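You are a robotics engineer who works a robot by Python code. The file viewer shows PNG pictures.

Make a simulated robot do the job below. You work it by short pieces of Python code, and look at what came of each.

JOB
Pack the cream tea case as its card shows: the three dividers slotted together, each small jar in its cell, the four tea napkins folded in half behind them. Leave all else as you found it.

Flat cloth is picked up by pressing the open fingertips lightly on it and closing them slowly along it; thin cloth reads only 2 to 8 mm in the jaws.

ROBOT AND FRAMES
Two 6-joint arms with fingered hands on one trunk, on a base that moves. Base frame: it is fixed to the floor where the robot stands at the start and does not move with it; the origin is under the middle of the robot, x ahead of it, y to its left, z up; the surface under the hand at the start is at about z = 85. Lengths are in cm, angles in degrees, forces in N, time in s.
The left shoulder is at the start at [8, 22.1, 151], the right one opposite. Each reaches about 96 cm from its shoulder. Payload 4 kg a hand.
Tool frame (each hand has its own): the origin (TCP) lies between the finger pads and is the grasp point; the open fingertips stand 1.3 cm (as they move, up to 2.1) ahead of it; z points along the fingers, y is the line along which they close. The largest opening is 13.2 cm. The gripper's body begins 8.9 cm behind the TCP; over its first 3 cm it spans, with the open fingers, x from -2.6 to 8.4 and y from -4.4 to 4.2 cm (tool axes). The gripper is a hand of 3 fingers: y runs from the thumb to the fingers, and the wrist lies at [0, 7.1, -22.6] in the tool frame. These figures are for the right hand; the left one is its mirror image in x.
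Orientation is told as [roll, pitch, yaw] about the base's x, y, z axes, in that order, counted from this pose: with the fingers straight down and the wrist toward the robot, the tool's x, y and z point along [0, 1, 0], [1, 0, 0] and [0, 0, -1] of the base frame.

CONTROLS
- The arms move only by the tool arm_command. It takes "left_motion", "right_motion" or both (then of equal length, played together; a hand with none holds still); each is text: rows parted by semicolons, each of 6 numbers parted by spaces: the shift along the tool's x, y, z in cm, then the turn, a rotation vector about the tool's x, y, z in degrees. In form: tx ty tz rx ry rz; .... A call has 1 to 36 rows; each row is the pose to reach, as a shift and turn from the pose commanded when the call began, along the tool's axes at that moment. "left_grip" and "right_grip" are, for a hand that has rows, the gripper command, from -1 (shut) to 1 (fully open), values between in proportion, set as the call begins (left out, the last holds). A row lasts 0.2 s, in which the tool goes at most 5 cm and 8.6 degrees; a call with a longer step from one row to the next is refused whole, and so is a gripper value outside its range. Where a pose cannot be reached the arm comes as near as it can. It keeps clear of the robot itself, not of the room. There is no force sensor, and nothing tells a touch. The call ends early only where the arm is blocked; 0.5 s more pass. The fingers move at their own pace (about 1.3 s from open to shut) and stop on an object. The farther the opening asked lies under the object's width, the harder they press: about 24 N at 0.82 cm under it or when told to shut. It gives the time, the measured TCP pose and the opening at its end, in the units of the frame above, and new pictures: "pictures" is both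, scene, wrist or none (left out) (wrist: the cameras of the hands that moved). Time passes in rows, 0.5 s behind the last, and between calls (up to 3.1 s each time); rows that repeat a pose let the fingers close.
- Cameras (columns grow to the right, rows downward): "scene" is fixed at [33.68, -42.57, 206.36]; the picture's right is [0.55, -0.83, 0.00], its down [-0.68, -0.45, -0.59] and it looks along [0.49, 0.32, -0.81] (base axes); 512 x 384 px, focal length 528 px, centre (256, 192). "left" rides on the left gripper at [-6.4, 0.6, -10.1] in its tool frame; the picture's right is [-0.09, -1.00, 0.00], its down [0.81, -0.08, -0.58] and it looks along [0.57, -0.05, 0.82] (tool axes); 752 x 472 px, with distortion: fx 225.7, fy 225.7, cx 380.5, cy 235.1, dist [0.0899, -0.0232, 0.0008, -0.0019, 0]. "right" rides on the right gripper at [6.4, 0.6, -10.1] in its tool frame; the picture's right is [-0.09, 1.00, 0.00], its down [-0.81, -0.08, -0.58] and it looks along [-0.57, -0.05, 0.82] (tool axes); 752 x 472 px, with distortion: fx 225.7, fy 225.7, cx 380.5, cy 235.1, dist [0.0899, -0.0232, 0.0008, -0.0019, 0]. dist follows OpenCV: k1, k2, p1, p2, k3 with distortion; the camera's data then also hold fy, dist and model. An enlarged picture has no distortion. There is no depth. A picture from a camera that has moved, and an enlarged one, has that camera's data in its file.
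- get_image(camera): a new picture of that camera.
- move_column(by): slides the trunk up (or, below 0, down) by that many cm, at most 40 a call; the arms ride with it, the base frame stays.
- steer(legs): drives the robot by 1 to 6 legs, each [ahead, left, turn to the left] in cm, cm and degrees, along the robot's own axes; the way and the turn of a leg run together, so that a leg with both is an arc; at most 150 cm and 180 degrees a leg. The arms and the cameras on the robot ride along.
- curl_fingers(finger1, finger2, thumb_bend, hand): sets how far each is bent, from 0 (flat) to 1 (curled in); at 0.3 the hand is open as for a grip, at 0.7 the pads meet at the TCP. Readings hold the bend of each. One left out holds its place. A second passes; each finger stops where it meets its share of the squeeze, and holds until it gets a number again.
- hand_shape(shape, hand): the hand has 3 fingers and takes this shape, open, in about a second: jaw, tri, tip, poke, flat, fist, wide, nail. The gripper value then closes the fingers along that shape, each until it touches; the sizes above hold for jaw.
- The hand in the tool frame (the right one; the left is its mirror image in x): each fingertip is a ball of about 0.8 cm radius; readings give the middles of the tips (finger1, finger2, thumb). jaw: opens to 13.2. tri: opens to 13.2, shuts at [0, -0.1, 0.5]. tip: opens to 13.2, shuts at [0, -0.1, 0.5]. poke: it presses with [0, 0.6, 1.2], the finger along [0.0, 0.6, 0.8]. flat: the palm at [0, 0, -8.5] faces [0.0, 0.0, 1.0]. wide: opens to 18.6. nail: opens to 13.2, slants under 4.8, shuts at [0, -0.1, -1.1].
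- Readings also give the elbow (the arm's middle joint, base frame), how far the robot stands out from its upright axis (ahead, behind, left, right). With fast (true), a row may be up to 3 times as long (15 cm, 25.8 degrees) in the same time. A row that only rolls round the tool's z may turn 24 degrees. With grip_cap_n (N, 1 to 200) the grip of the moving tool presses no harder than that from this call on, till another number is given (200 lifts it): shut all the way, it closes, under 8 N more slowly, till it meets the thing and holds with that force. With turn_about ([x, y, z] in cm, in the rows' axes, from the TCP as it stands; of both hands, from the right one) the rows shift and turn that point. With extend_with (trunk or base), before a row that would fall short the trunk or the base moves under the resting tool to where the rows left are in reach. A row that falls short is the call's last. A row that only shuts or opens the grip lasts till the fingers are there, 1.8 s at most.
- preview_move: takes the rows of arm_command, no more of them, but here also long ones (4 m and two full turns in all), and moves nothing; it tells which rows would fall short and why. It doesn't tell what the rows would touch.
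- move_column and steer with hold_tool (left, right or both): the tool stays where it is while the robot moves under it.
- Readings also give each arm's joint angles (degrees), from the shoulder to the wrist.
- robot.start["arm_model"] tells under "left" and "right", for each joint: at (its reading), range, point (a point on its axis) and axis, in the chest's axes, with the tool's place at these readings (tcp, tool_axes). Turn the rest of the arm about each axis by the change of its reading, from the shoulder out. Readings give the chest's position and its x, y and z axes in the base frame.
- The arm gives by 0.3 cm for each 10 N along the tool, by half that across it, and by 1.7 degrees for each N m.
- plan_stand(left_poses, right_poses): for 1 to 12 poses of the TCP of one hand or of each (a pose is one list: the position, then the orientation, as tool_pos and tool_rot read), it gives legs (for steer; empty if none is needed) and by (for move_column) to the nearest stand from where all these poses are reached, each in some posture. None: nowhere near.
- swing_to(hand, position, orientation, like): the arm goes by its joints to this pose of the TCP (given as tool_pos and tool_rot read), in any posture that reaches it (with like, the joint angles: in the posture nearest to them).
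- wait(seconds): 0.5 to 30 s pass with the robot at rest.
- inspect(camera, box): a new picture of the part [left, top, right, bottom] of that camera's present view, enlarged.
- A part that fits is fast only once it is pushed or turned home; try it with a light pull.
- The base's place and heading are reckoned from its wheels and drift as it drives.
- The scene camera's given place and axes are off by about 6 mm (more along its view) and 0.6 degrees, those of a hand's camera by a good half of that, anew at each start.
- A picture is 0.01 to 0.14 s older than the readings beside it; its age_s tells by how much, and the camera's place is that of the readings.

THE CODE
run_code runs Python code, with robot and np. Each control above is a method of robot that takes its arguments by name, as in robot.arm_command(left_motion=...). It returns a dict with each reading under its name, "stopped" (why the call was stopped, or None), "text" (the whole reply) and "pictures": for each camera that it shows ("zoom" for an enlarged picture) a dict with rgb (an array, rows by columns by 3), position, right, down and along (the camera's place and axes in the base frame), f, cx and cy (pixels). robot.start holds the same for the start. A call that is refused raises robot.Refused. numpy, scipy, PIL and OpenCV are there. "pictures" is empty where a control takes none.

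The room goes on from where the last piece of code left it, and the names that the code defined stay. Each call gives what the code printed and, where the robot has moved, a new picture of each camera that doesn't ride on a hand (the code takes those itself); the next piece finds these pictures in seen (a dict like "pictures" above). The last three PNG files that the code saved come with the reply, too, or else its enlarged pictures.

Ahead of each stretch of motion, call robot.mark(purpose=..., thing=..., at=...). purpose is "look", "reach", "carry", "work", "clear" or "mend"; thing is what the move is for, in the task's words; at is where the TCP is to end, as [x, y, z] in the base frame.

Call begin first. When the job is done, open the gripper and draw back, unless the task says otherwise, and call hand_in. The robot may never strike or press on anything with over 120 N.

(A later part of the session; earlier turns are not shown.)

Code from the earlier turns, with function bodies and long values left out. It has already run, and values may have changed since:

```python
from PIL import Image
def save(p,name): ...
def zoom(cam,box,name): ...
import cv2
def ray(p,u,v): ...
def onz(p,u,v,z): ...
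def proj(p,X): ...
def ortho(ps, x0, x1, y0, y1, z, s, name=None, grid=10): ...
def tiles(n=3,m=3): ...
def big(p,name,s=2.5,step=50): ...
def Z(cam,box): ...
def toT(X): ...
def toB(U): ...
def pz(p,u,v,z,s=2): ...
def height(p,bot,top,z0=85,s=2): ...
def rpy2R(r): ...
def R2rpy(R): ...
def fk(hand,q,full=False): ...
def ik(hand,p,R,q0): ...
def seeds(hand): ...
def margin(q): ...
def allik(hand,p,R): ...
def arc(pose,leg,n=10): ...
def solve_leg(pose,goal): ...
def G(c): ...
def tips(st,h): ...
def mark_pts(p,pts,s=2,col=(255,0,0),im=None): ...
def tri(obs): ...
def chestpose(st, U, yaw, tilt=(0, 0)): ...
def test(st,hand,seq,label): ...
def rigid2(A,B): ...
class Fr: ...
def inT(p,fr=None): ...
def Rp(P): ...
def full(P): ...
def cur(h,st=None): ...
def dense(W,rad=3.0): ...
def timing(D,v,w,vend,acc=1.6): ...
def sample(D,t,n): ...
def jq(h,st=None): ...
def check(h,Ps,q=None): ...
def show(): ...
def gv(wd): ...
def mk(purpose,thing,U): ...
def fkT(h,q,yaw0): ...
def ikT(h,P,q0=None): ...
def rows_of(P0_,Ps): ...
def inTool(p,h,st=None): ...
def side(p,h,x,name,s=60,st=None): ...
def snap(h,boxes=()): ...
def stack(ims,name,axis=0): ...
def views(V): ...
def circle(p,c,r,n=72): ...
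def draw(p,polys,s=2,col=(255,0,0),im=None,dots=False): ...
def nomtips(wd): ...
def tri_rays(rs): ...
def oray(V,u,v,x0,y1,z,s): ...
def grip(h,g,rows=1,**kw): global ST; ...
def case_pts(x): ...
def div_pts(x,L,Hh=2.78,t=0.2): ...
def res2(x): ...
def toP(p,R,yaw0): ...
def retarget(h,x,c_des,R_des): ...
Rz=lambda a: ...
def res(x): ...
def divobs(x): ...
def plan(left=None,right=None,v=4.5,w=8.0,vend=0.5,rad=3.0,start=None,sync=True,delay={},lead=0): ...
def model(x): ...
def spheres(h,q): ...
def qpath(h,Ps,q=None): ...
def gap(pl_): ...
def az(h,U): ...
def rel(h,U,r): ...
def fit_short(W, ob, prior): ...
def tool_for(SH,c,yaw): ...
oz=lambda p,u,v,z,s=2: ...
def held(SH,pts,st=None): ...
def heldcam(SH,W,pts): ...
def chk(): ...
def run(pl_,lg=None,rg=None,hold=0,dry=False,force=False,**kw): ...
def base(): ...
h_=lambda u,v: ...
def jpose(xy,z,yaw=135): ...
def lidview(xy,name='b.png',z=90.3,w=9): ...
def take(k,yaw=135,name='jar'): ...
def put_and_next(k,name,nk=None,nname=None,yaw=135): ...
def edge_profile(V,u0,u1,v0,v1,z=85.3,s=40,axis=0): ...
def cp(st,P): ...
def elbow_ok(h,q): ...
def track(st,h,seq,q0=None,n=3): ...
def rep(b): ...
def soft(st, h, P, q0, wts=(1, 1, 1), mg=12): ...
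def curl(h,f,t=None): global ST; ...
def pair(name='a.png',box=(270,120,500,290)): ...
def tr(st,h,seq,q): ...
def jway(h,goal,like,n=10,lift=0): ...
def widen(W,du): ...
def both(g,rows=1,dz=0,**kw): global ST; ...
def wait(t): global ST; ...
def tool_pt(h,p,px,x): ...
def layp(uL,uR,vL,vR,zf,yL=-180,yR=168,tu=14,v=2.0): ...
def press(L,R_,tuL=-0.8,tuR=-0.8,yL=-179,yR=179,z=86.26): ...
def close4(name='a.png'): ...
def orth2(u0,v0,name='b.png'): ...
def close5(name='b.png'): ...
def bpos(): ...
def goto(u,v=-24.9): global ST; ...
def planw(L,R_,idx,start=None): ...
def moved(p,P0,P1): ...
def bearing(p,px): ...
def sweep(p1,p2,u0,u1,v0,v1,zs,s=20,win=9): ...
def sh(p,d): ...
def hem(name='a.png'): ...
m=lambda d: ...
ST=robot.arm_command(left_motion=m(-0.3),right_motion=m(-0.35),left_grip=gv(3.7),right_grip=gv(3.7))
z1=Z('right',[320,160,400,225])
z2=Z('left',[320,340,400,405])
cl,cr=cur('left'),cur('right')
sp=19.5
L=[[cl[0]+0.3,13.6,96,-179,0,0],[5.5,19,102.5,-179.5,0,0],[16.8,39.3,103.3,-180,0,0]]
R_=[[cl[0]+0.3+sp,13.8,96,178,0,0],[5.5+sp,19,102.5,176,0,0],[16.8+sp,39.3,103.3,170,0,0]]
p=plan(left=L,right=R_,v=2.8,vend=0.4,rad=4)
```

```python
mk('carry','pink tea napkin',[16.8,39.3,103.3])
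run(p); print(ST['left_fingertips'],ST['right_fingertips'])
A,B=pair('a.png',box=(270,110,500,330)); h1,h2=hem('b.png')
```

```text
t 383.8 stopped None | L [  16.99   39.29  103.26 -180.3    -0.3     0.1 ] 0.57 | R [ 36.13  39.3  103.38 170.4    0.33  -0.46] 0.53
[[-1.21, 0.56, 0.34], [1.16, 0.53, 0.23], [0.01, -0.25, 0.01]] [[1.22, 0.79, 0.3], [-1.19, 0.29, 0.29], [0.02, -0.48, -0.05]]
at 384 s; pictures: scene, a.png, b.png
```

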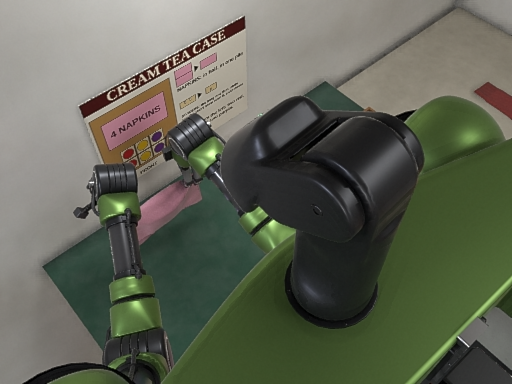

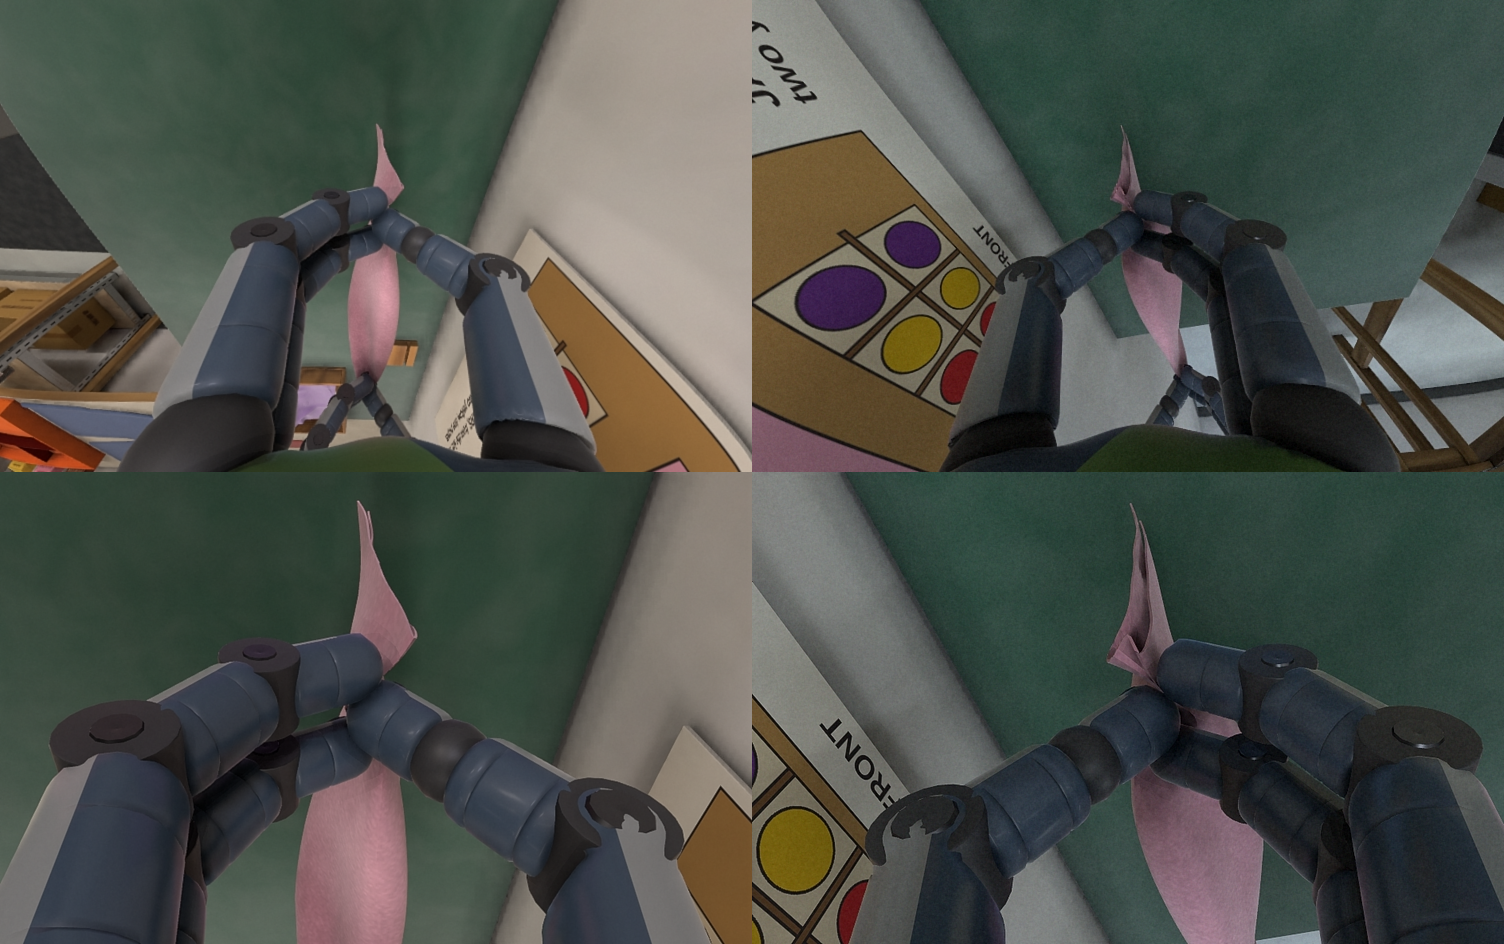

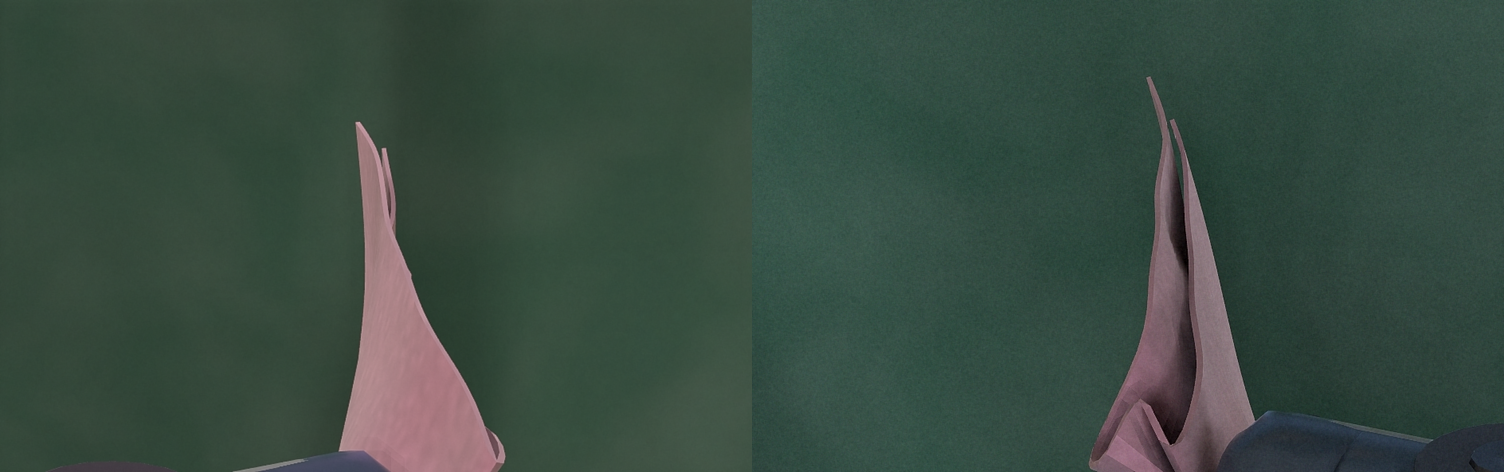

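```python
z1=Z('left',[280,325,430,430]); z2=Z('scene',[100,160,240,265]); stack([z1['rgb'],cv2.resize(z2['rgb'],(int(z2['rgb'].shape[1]*z1['rgb'].shape[0]/z2['rgb'].shape[0]),z1['rgb'].shape[0]))],'a.png',1)
g=inT(G('left'))
for px in [(391,341),(418,341),(418,365),(391,365)]: print(px,np.round(onz(g,*px,85.0),1),np.round(onz(g,*px,87.0),1))
for nm,pp,pts in (('L',h1,[(358,122),(384,148)]),('R',h2,[(1149-752,77),(1173-752,119)])):
    for q in pts: print(nm,q,[np.round(onz(pp,*q,z),2) for z in (89.5,90.5,91.5)])
base()
```

```text
(391, 341) [58.3 45.  85. ] [54.9 44.6 87. ]
(418, 341) [57.7 50.9 85. ] [54.3 50.1 87. ]
(418, 365) [67.7 52.7 85. ] [63.6 51.7 87. ]
(391, 365) [68.4 46.2 85. ] [64.3 45.6 87. ]
L (358, 122) [array([14.33, 38.54, 89.5 ]), array([14.16, 38.54, 90.5 ]), array([14.  , 38.55, 91.5 ])]
L (384, 148) [array([14.71, 39.03, 89.5 ]), array([14.53, 39.02, 90.5 ]), array([14.35, 39.  , 91.5 ])]
R (397, 77) [array([38.88, 39.87, 89.5 ]), array([39.03, 39.78, 90.5 ]), array([39.17, 39.69, 91.5 ])]
R (421, 119) [array([38.09, 39.65, 89.5 ]), array([38.27, 39.56, 90.5 ]), array([38.44, 39.48, 91.5 ])]
base [ 15.97 -25.3    0.  ] 90.0 chest z 152.66
at 384 s; pictures: a.png
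```

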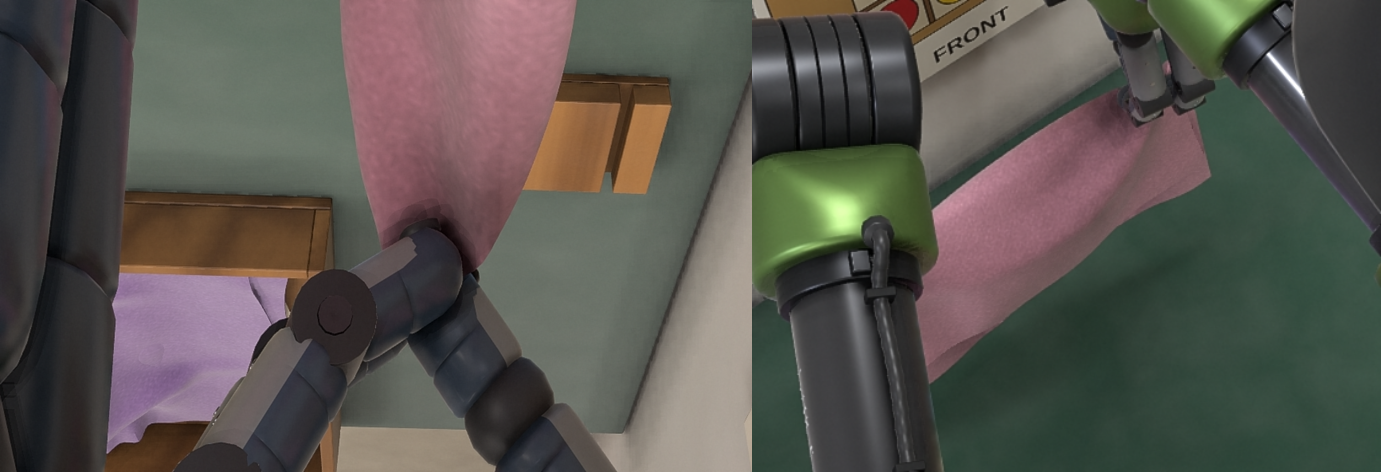

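```python
mk('carry','pink tea napkin',[75.8,38.6,103.3])
goto(74.8,-25.8); print(ST['stopped'])
A,B=pair('a.png',box=(200,90,520,330))
o=[ortho([inT(G(h))],66,106,4,44,88.45,20,None,grid=2) for h in ('left','right')]; _=stack(o,'b.png',1)
```

```text
base [ 75.67 -25.46   0.  ] 90.4 chest z 152.84
t 387.8 stopped None | L [  76.41   38.95  103.16 -180.1    -0.1    -0.1 ] 0.57 | R [ 95.56  39.01 103.36 170.7    0.2   -0.03] 0.53
None
at 389 s; pictures: scene, a.png, b.png
```

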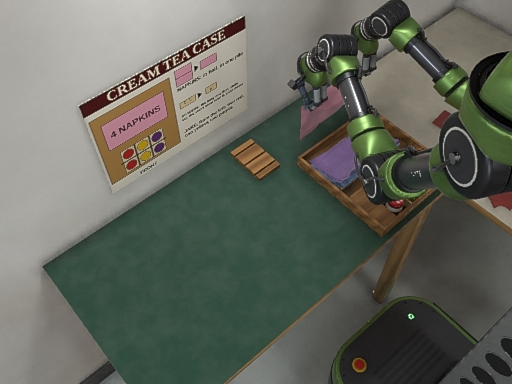

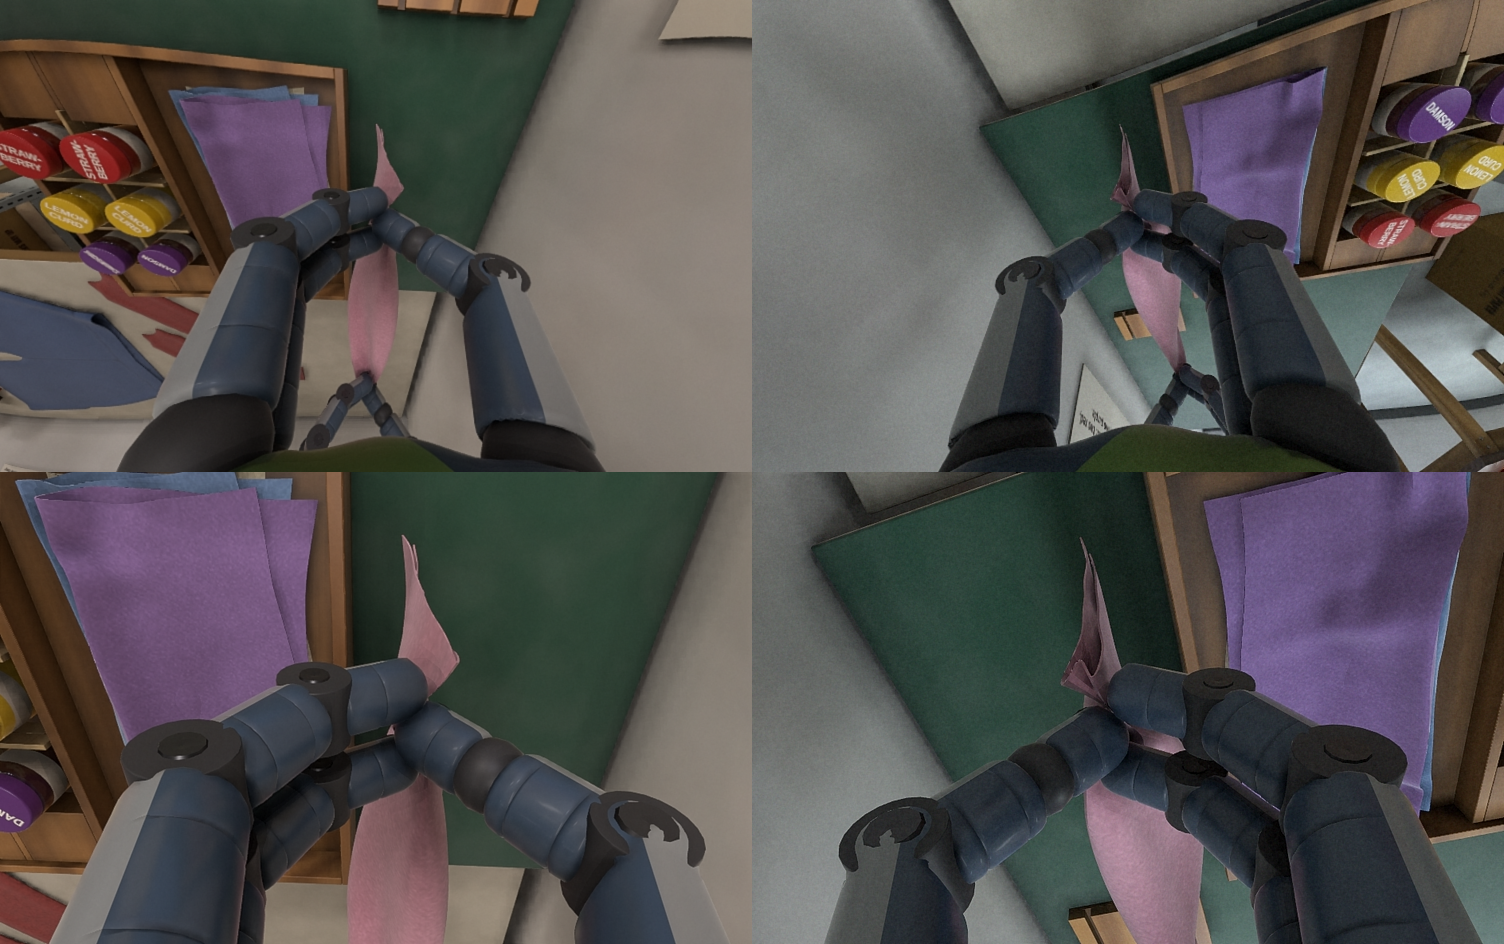

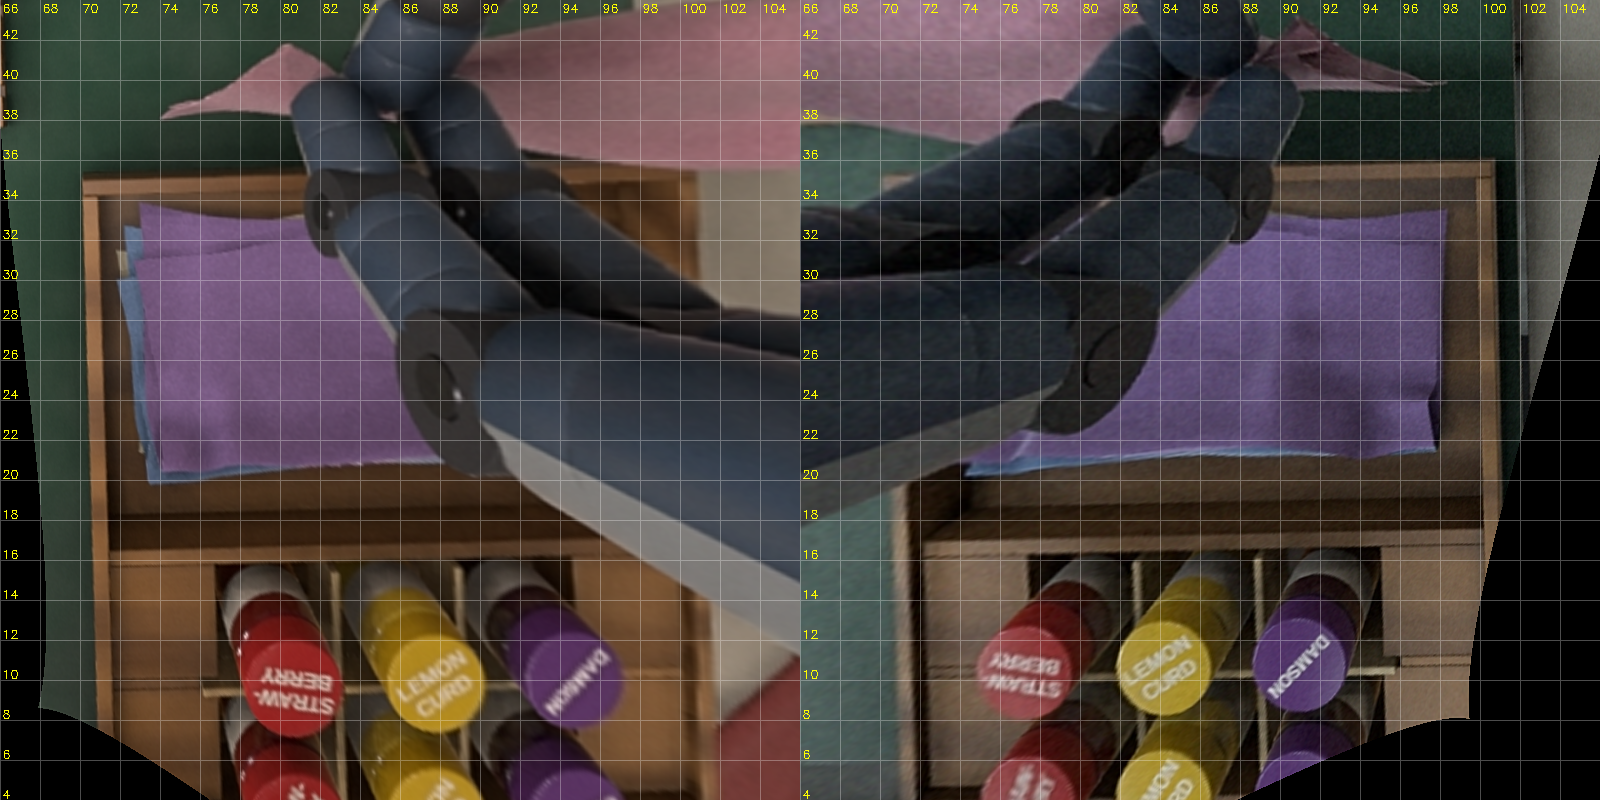

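```python
zs=Z('scene',[280,85,360,145]); zs2=Z('scene',[320,70,400,130]); stack([zs,zs2],'a.png',1)
o=[ortho([inT(G(h))],68,104,14,40,87.0,21,None,grid=2) for h in ('left','right')]; _=stack(o,'b.png',1)
h1,h2=hem('c.png'); print(zs['rgb'].shape)
```

```text
(384, 512, 3)
at 389 s; pictures: a.png, b.png, c.png
```

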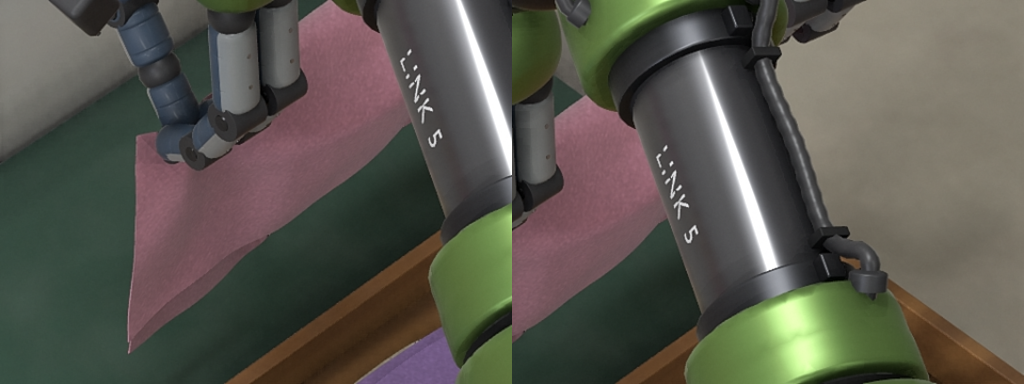

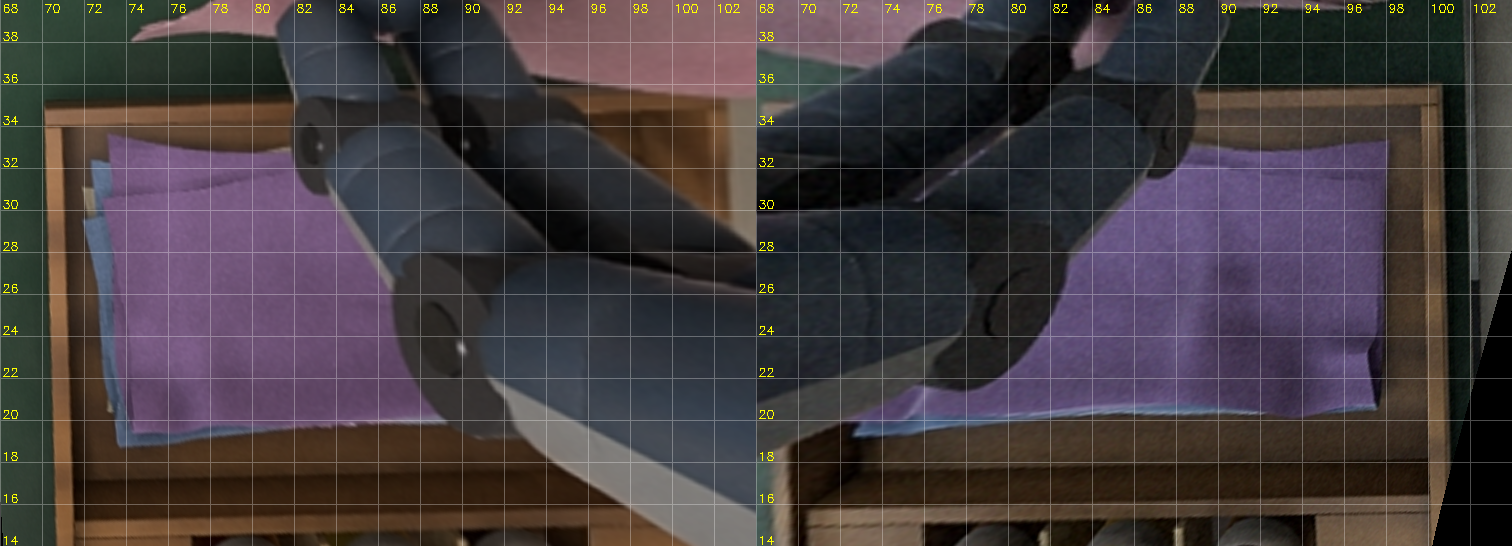

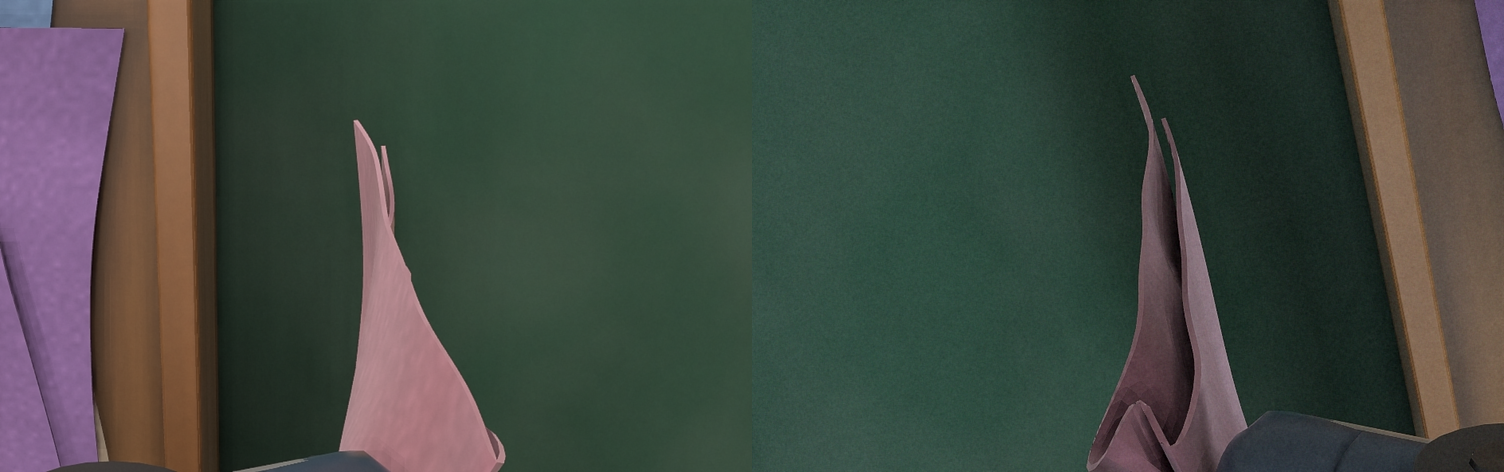

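```python
W=lambda u,dv,y:[[u,38.3+dv*0.5,98.2,y,5,0],[u,33+dv,95.3,y,10,0],[u+0.05,27.6+dv,92.9,y,10,0],[u+0.1,24.7+dv,90.5,y,7,0],[u+0.1,22.2+dv,89.9,y,5,0]]
p=plan(left=W(75.8,0,-180),right=W(95.2,0.65,170),v=2.0,vend=0.4,rad=2.5)
print(len(p['left'][1]),check('left',p['left'][1]),check('right',p['right'][1]),gap(p).min())
mk('carry','pink tea napkin',[75.9,22.2,89.9])
run(p); print(ST['left_fingertips'],ST['right_fingertips'])
A,B=pair('a.png',box=(250,90,560,300))
o=[ortho([inT(G(h))],68,104,14,40,87.2,21,None,grid=2) for h in ('left','right')]; _=stack(o,'b.png',1)
zs=Z('scene',[295,115,415,205]); Image.fromarray(cv2.resize(zs['rgb'],None,fx=2,fy=2,interpolation=cv2.INTER_CUBIC)).save('c.png')
```

```text
13 {'margin': np.float64(19.1), 'err': np.float64(0.0), 'jump': 4, 'q': array([ -37.,    0.,   90.,  -31.,  -56., -134.])} {'margin': np.float64(5.9), 'err': np.float64(0.0), 'jump': 4, 'q': array([  -6.,  -10.,  101.,  -15.,  -48., -158.])} 7.1
t 392.7 stopped None | L [  75.83   22.14   89.91 -179.99    5.3     0.2 ] 0.57 | R [ 95.26  22.88  89.94 170.15   5.31   0.19] 0.51
[[-1.21, 0.56, 0.34], [1.2, 0.52, 0.33], [0.01, -0.25, 0.01]] [[1.22, 0.79, 0.3], [-1.19, 0.29, 0.29], [-0.02, -0.4, -0.04]]
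at 393 s; pictures: scene, a.png, b.png, c.png
```

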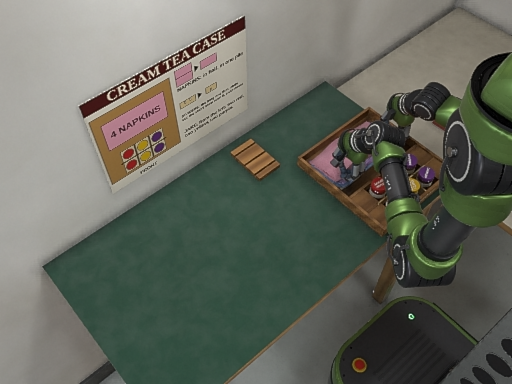

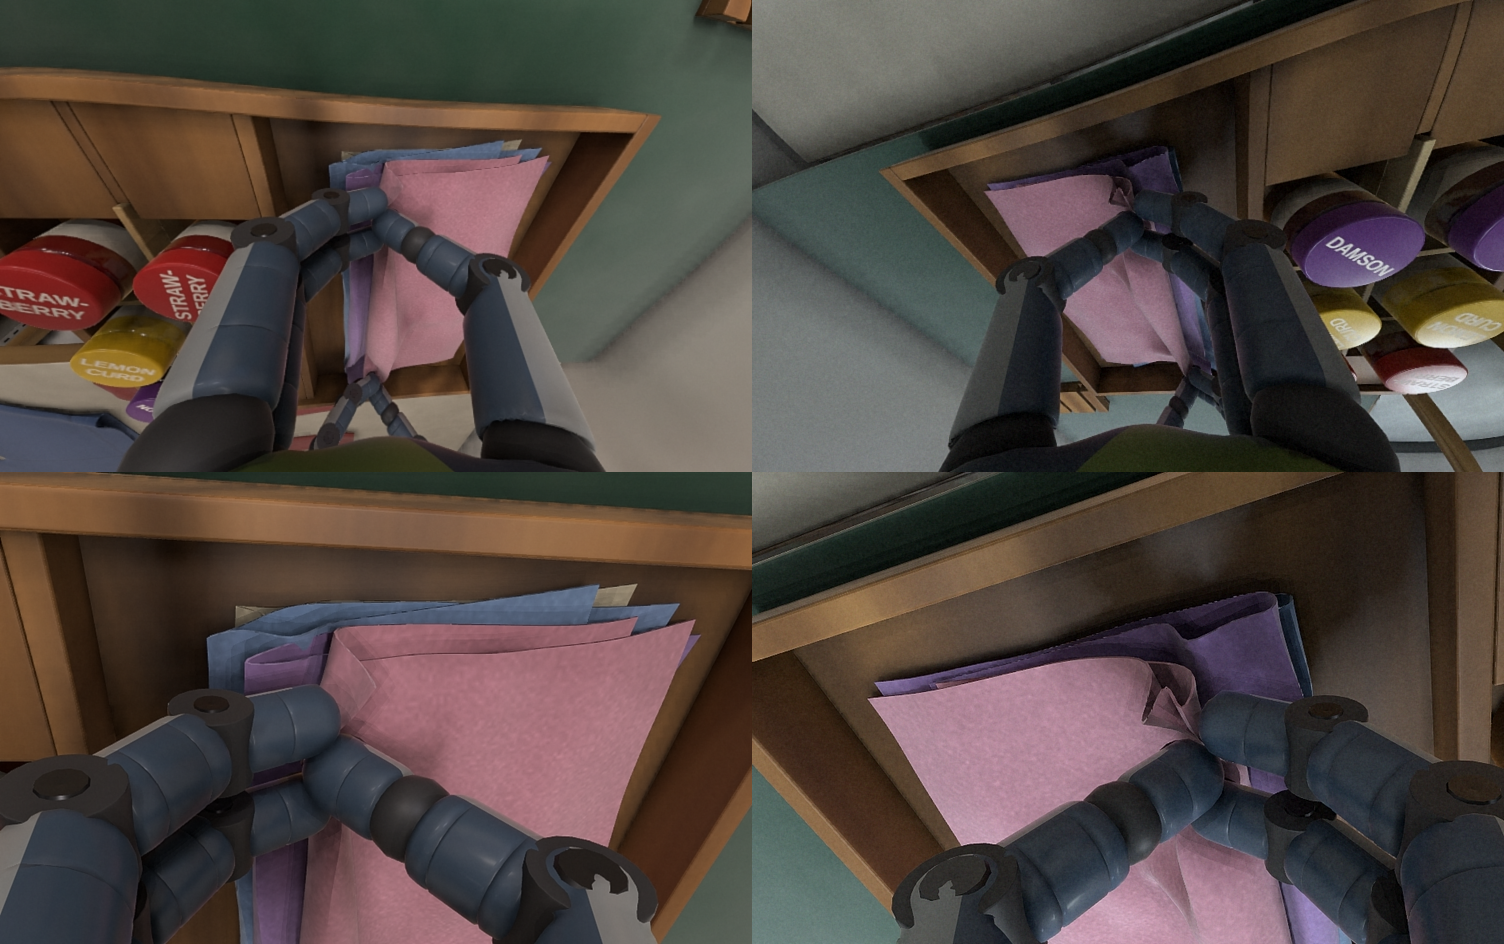

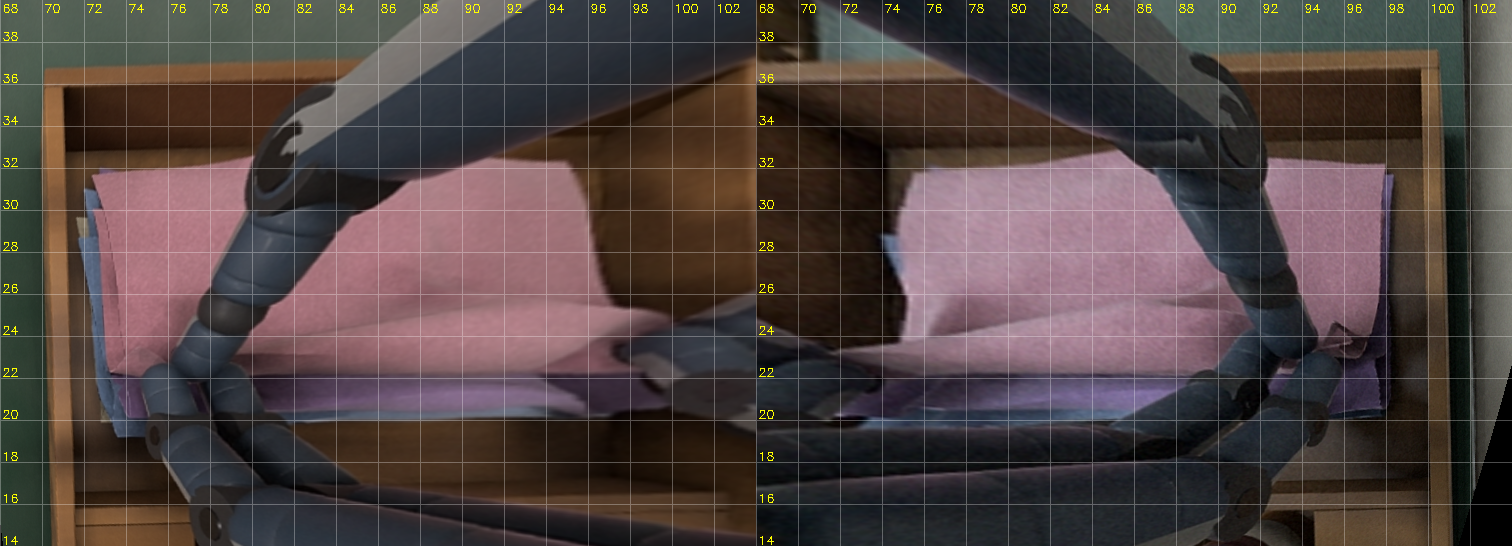

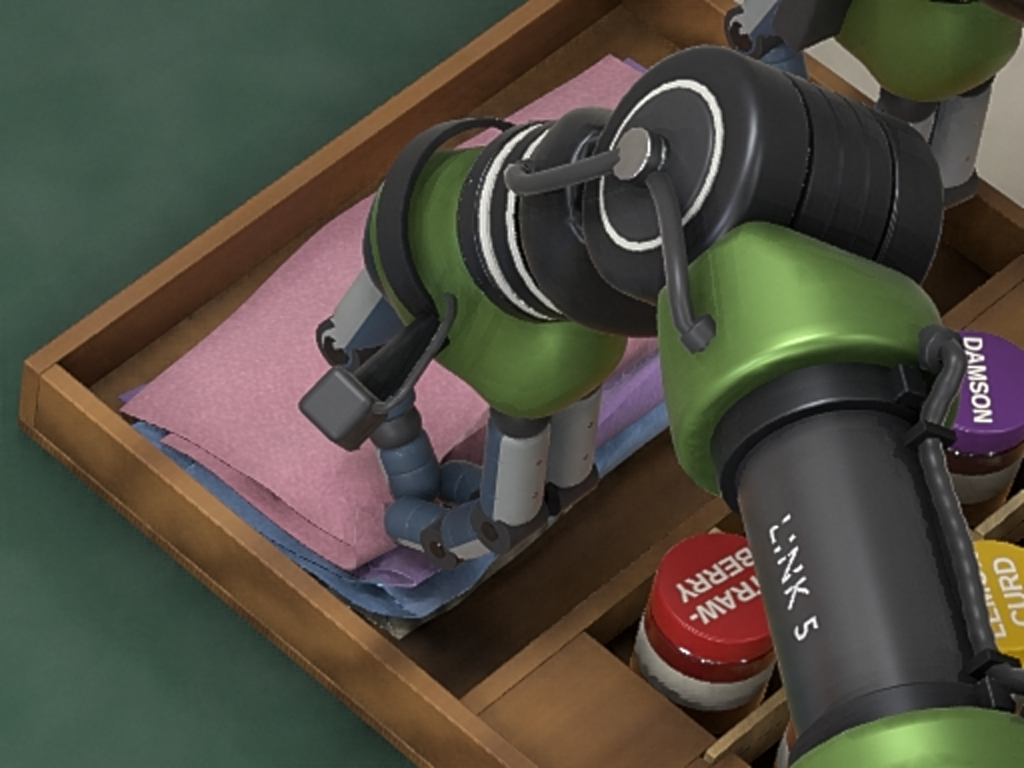

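```python
p=planw([[75.85,21.3,89.7,-180,6,0],[75.8,20.6,89.35,-180,8,0]],[[95.3,22.0,89.7,170,6,0],[95.35,21.2,89.35,170,8,0]],[2,4])
mk('carry','pink tea napkin',[75.8,20.6,89.35])
run(p); print(ST['left_fingertips'],ST['right_fingertips'])
A,B=pair('a.png',box=(250,90,560,300))
o=[ortho([inT(G(h))],68,104,14,40,87.2,21,None,grid=2) for h in ('left','right')]; _=stack(o,'b.png',1)
close4('c.png')
```

```text
t 394.4 stopped None | L [  75.83   20.67   89.44 -180.01    7.7    -0.1 ] 0.57 | R [ 95.34  21.18  89.35 169.89   7.63   0.05] 0.51
[[-1.21, 0.56, 0.34], [1.2, 0.52, 0.33], [0.01, -0.25, 0.01]] [[1.22, 0.79, 0.3], [-1.19, 0.29, 0.29], [-0.02, -0.4, -0.04]]
at 397 s; pictures: scene, a.png, b.png, c.png
```

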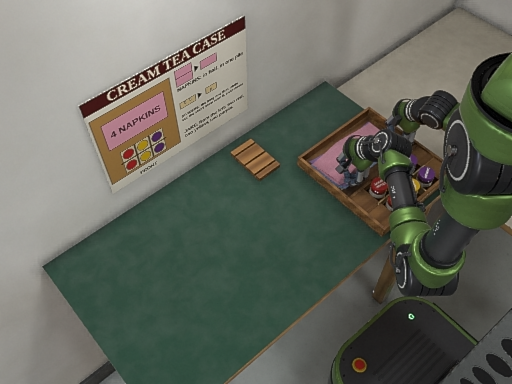

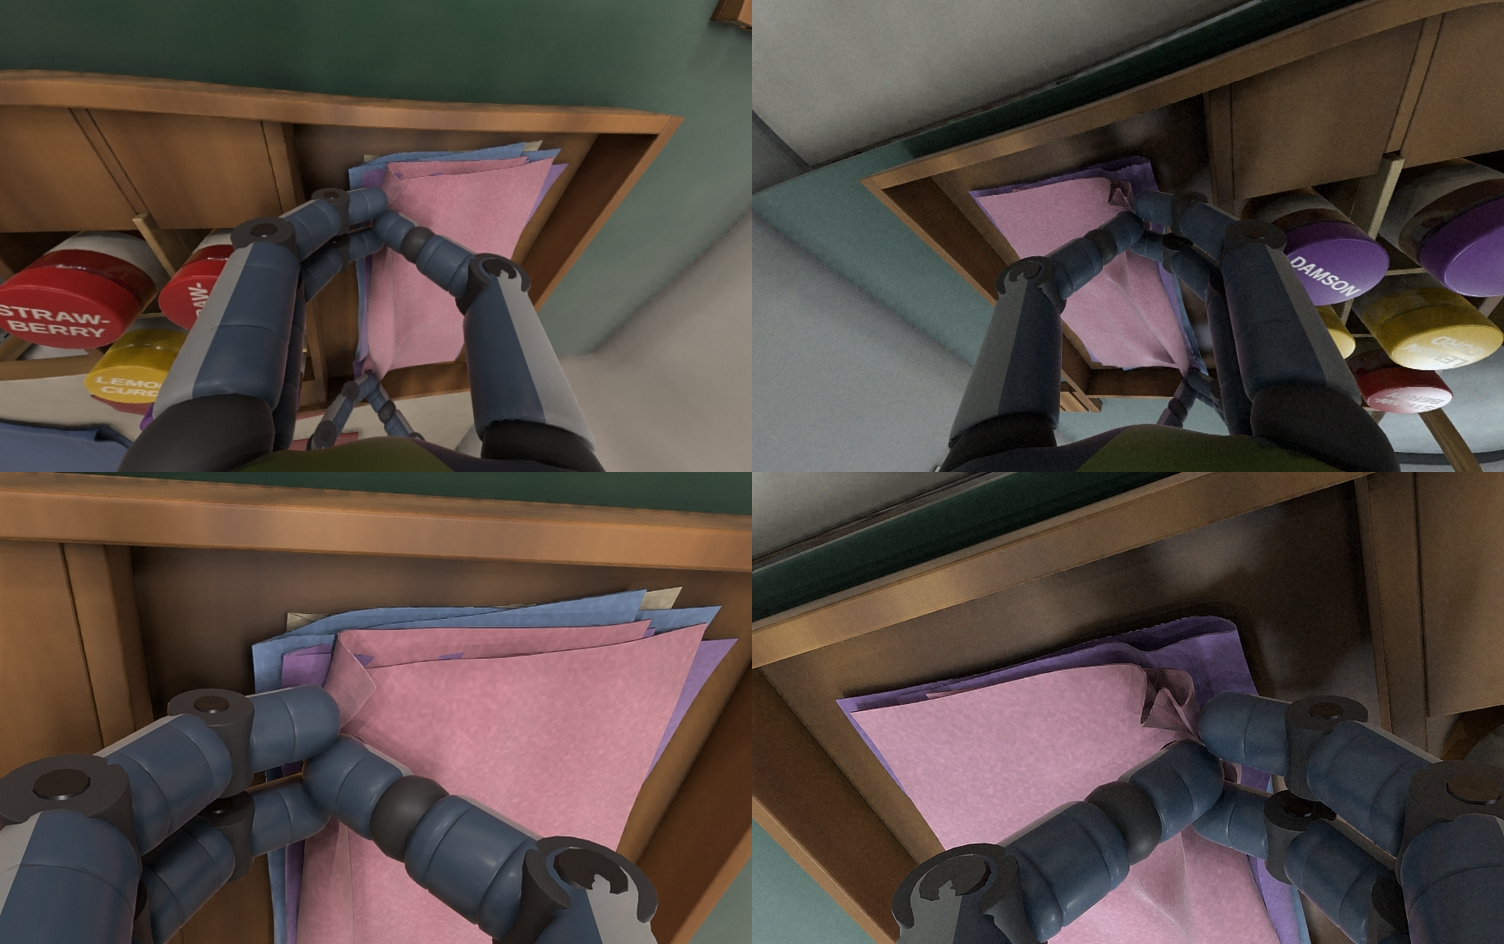

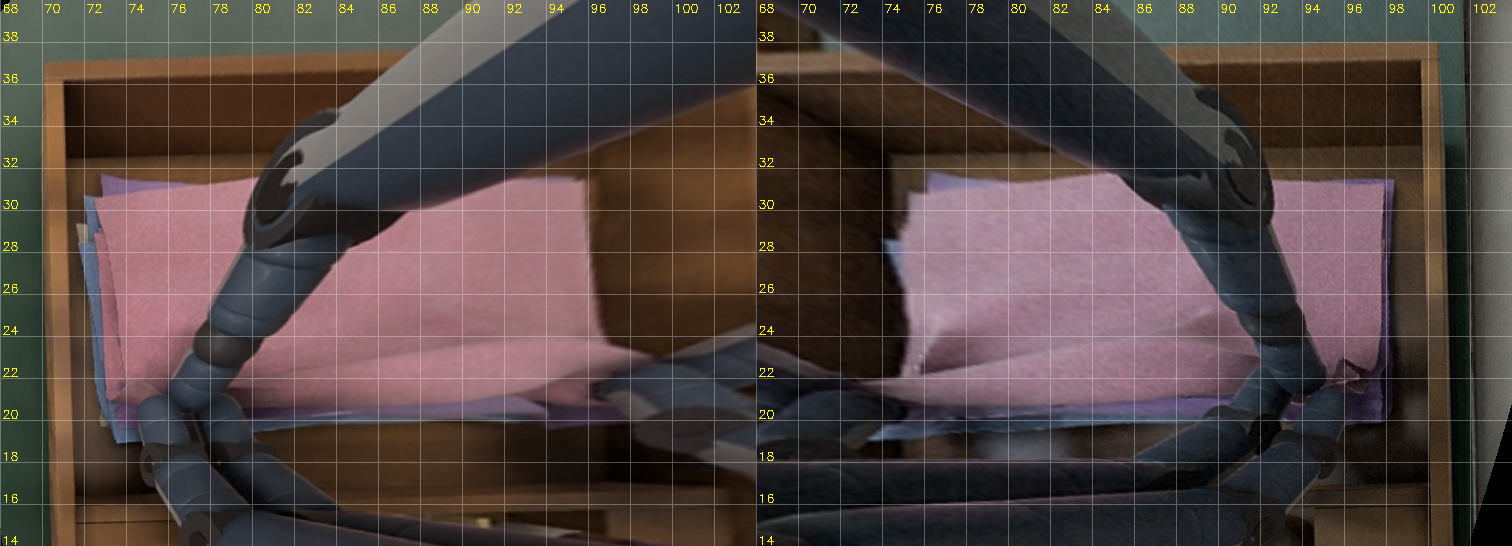

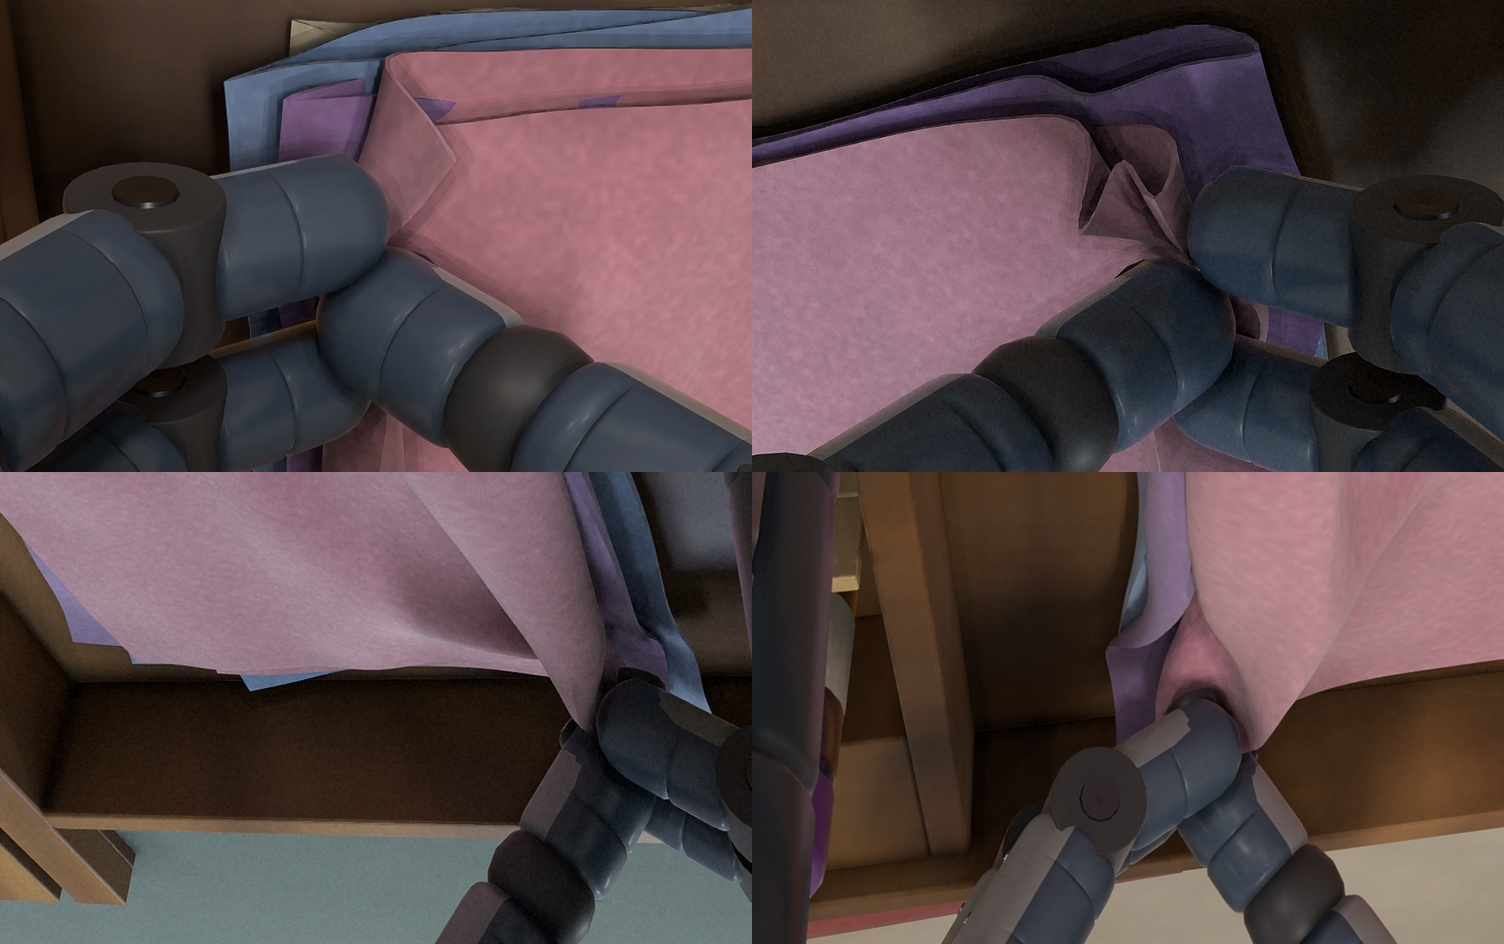

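```python
for h,pts in (('left',[(331,194),(262,232)]),('right',[(1188-752,198),(1260-752,234)])):
    g=inT(G(h)); P=cur(h); Rm=Rp(P)
    for q in pts:
        o,d=ray(g,*q); ot=Rm.T@(o-P[:3]); dt=Rm.T@d; xs=-2.2 if h=='left' else 2.2
        X=ot+dt*(xs-ot[0])/dt[0]; print(h,q,np.round(X,2),np.round(P[:3]+Rm@X,2))
o=[ortho([inT(G(h))],68,104,2,26,90.8,21,None,grid=2) for h in ('left','right')]; _=stack(o,'b.png',1)
```

```text
left (331, 194) [-2.2   2.49 -1.02] [73.63 18.07 90.11]
left (262, 232) [-2.2   4.03 -4.1 ] [73.62 16.13 92.96]
right (436, 198) [ 2.2   2.41 -1.71] [97.08 18.21 90.68]
right (508, 234) [ 2.2   3.96 -4.49] [96.81 16.33 93.23]
at 397 s; pictures: b.png
```

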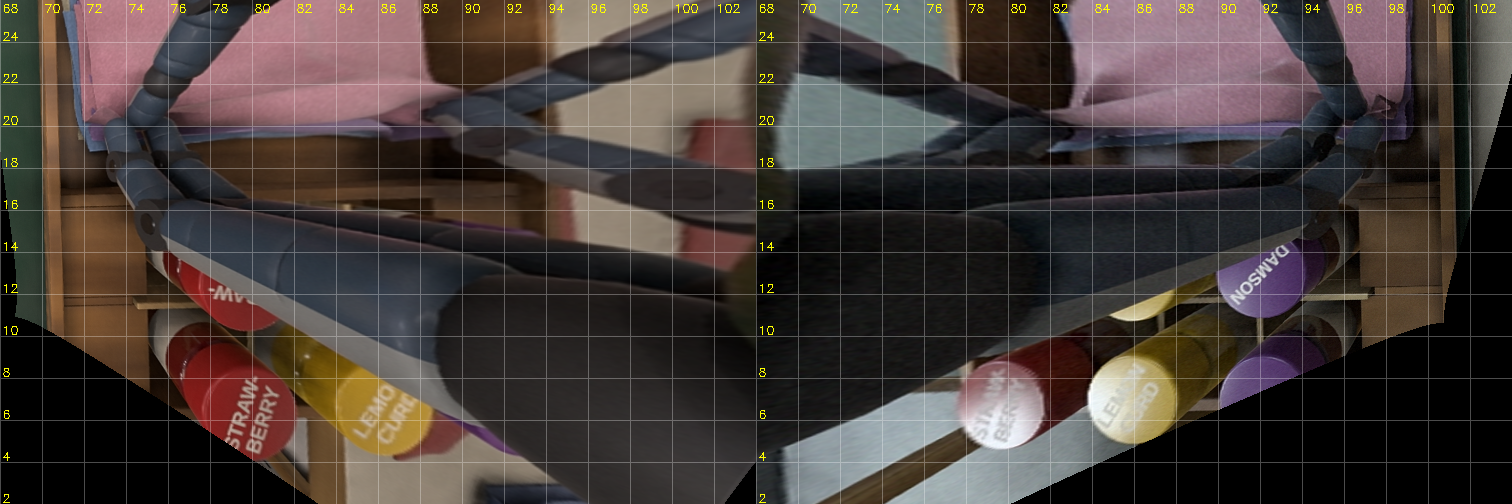

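```python
L=[[75.8,20.2,89.4,-180,5,0],[75.7,19.4,89.7,-180,1,0],[75.6,19.2,91.6,-180,0,0],[75.4,21.0,97.0,-180,0,0],[75.0,24.0,103,-180,0,0]]
R_=[[95.35,20.7,89.4,170,5,0],[95.45,19.9,89.7,170,1,0],[95.6,19.7,91.6,170,0,0],[95.9,21.4,97.0,170,0,0],[96.3,24.0,103,170,0,0]]
p=planw(L,R_,[2,4,6,8,11])
print(check('left',p['left'][1]),check('right',p['right'][1]),gap(p).min())
mk('clear','pink tea napkin',[75.0,24.0,103])
run(p,lg=gv(1.9),rg=gv(1.9)); print(ST['left_fingertips'],ST['right_fingertips'])
A,B=pair('a.png',box=(270,70,500,300))
o=[ortho([inT(G(h))],68,104,14,40,87.2,21,None,grid=2) for h in ('left','right')]; _=stack(o,'b.png',1)
zs=Z('scene',[295,115,415,205]); Image.fromarray(cv2.resize(zs['rgb'],None,fx=2,fy=2,interpolation=cv2.INTER_CUBIC)).save('c.png')
```

```text
{'margin': np.float64(21.8), 'err': np.float64(0.0), 'jump': 4, 'q': array([ -32.,    6.,  106.,  -20.,  -78., -150.])} {'margin': np.float64(5.6), 'err': np.float64(0.0), 'jump': 5, 'q': array([  -4.,   -3.,  117.,   -9.,  -75., -166.])} 7.3
t 399.7 stopped None | L [  75.04   24.01  102.92 -180.      0.1    -0.1 ] 1.79 | R [ 96.3   23.98 102.97 170.     0.3   -0.05] 2.07
[[-1.22, 1.76, 0.53], [1.16, 1.73, 0.53], [-0.01, -1.92, 0.43]] [[1.2, 1.8, 0.43], [-1.14, 1.78, 0.49], [0.0, -1.88, 0.32]]
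at 400 s; pictures: scene, a.png, b.png, c.png
```

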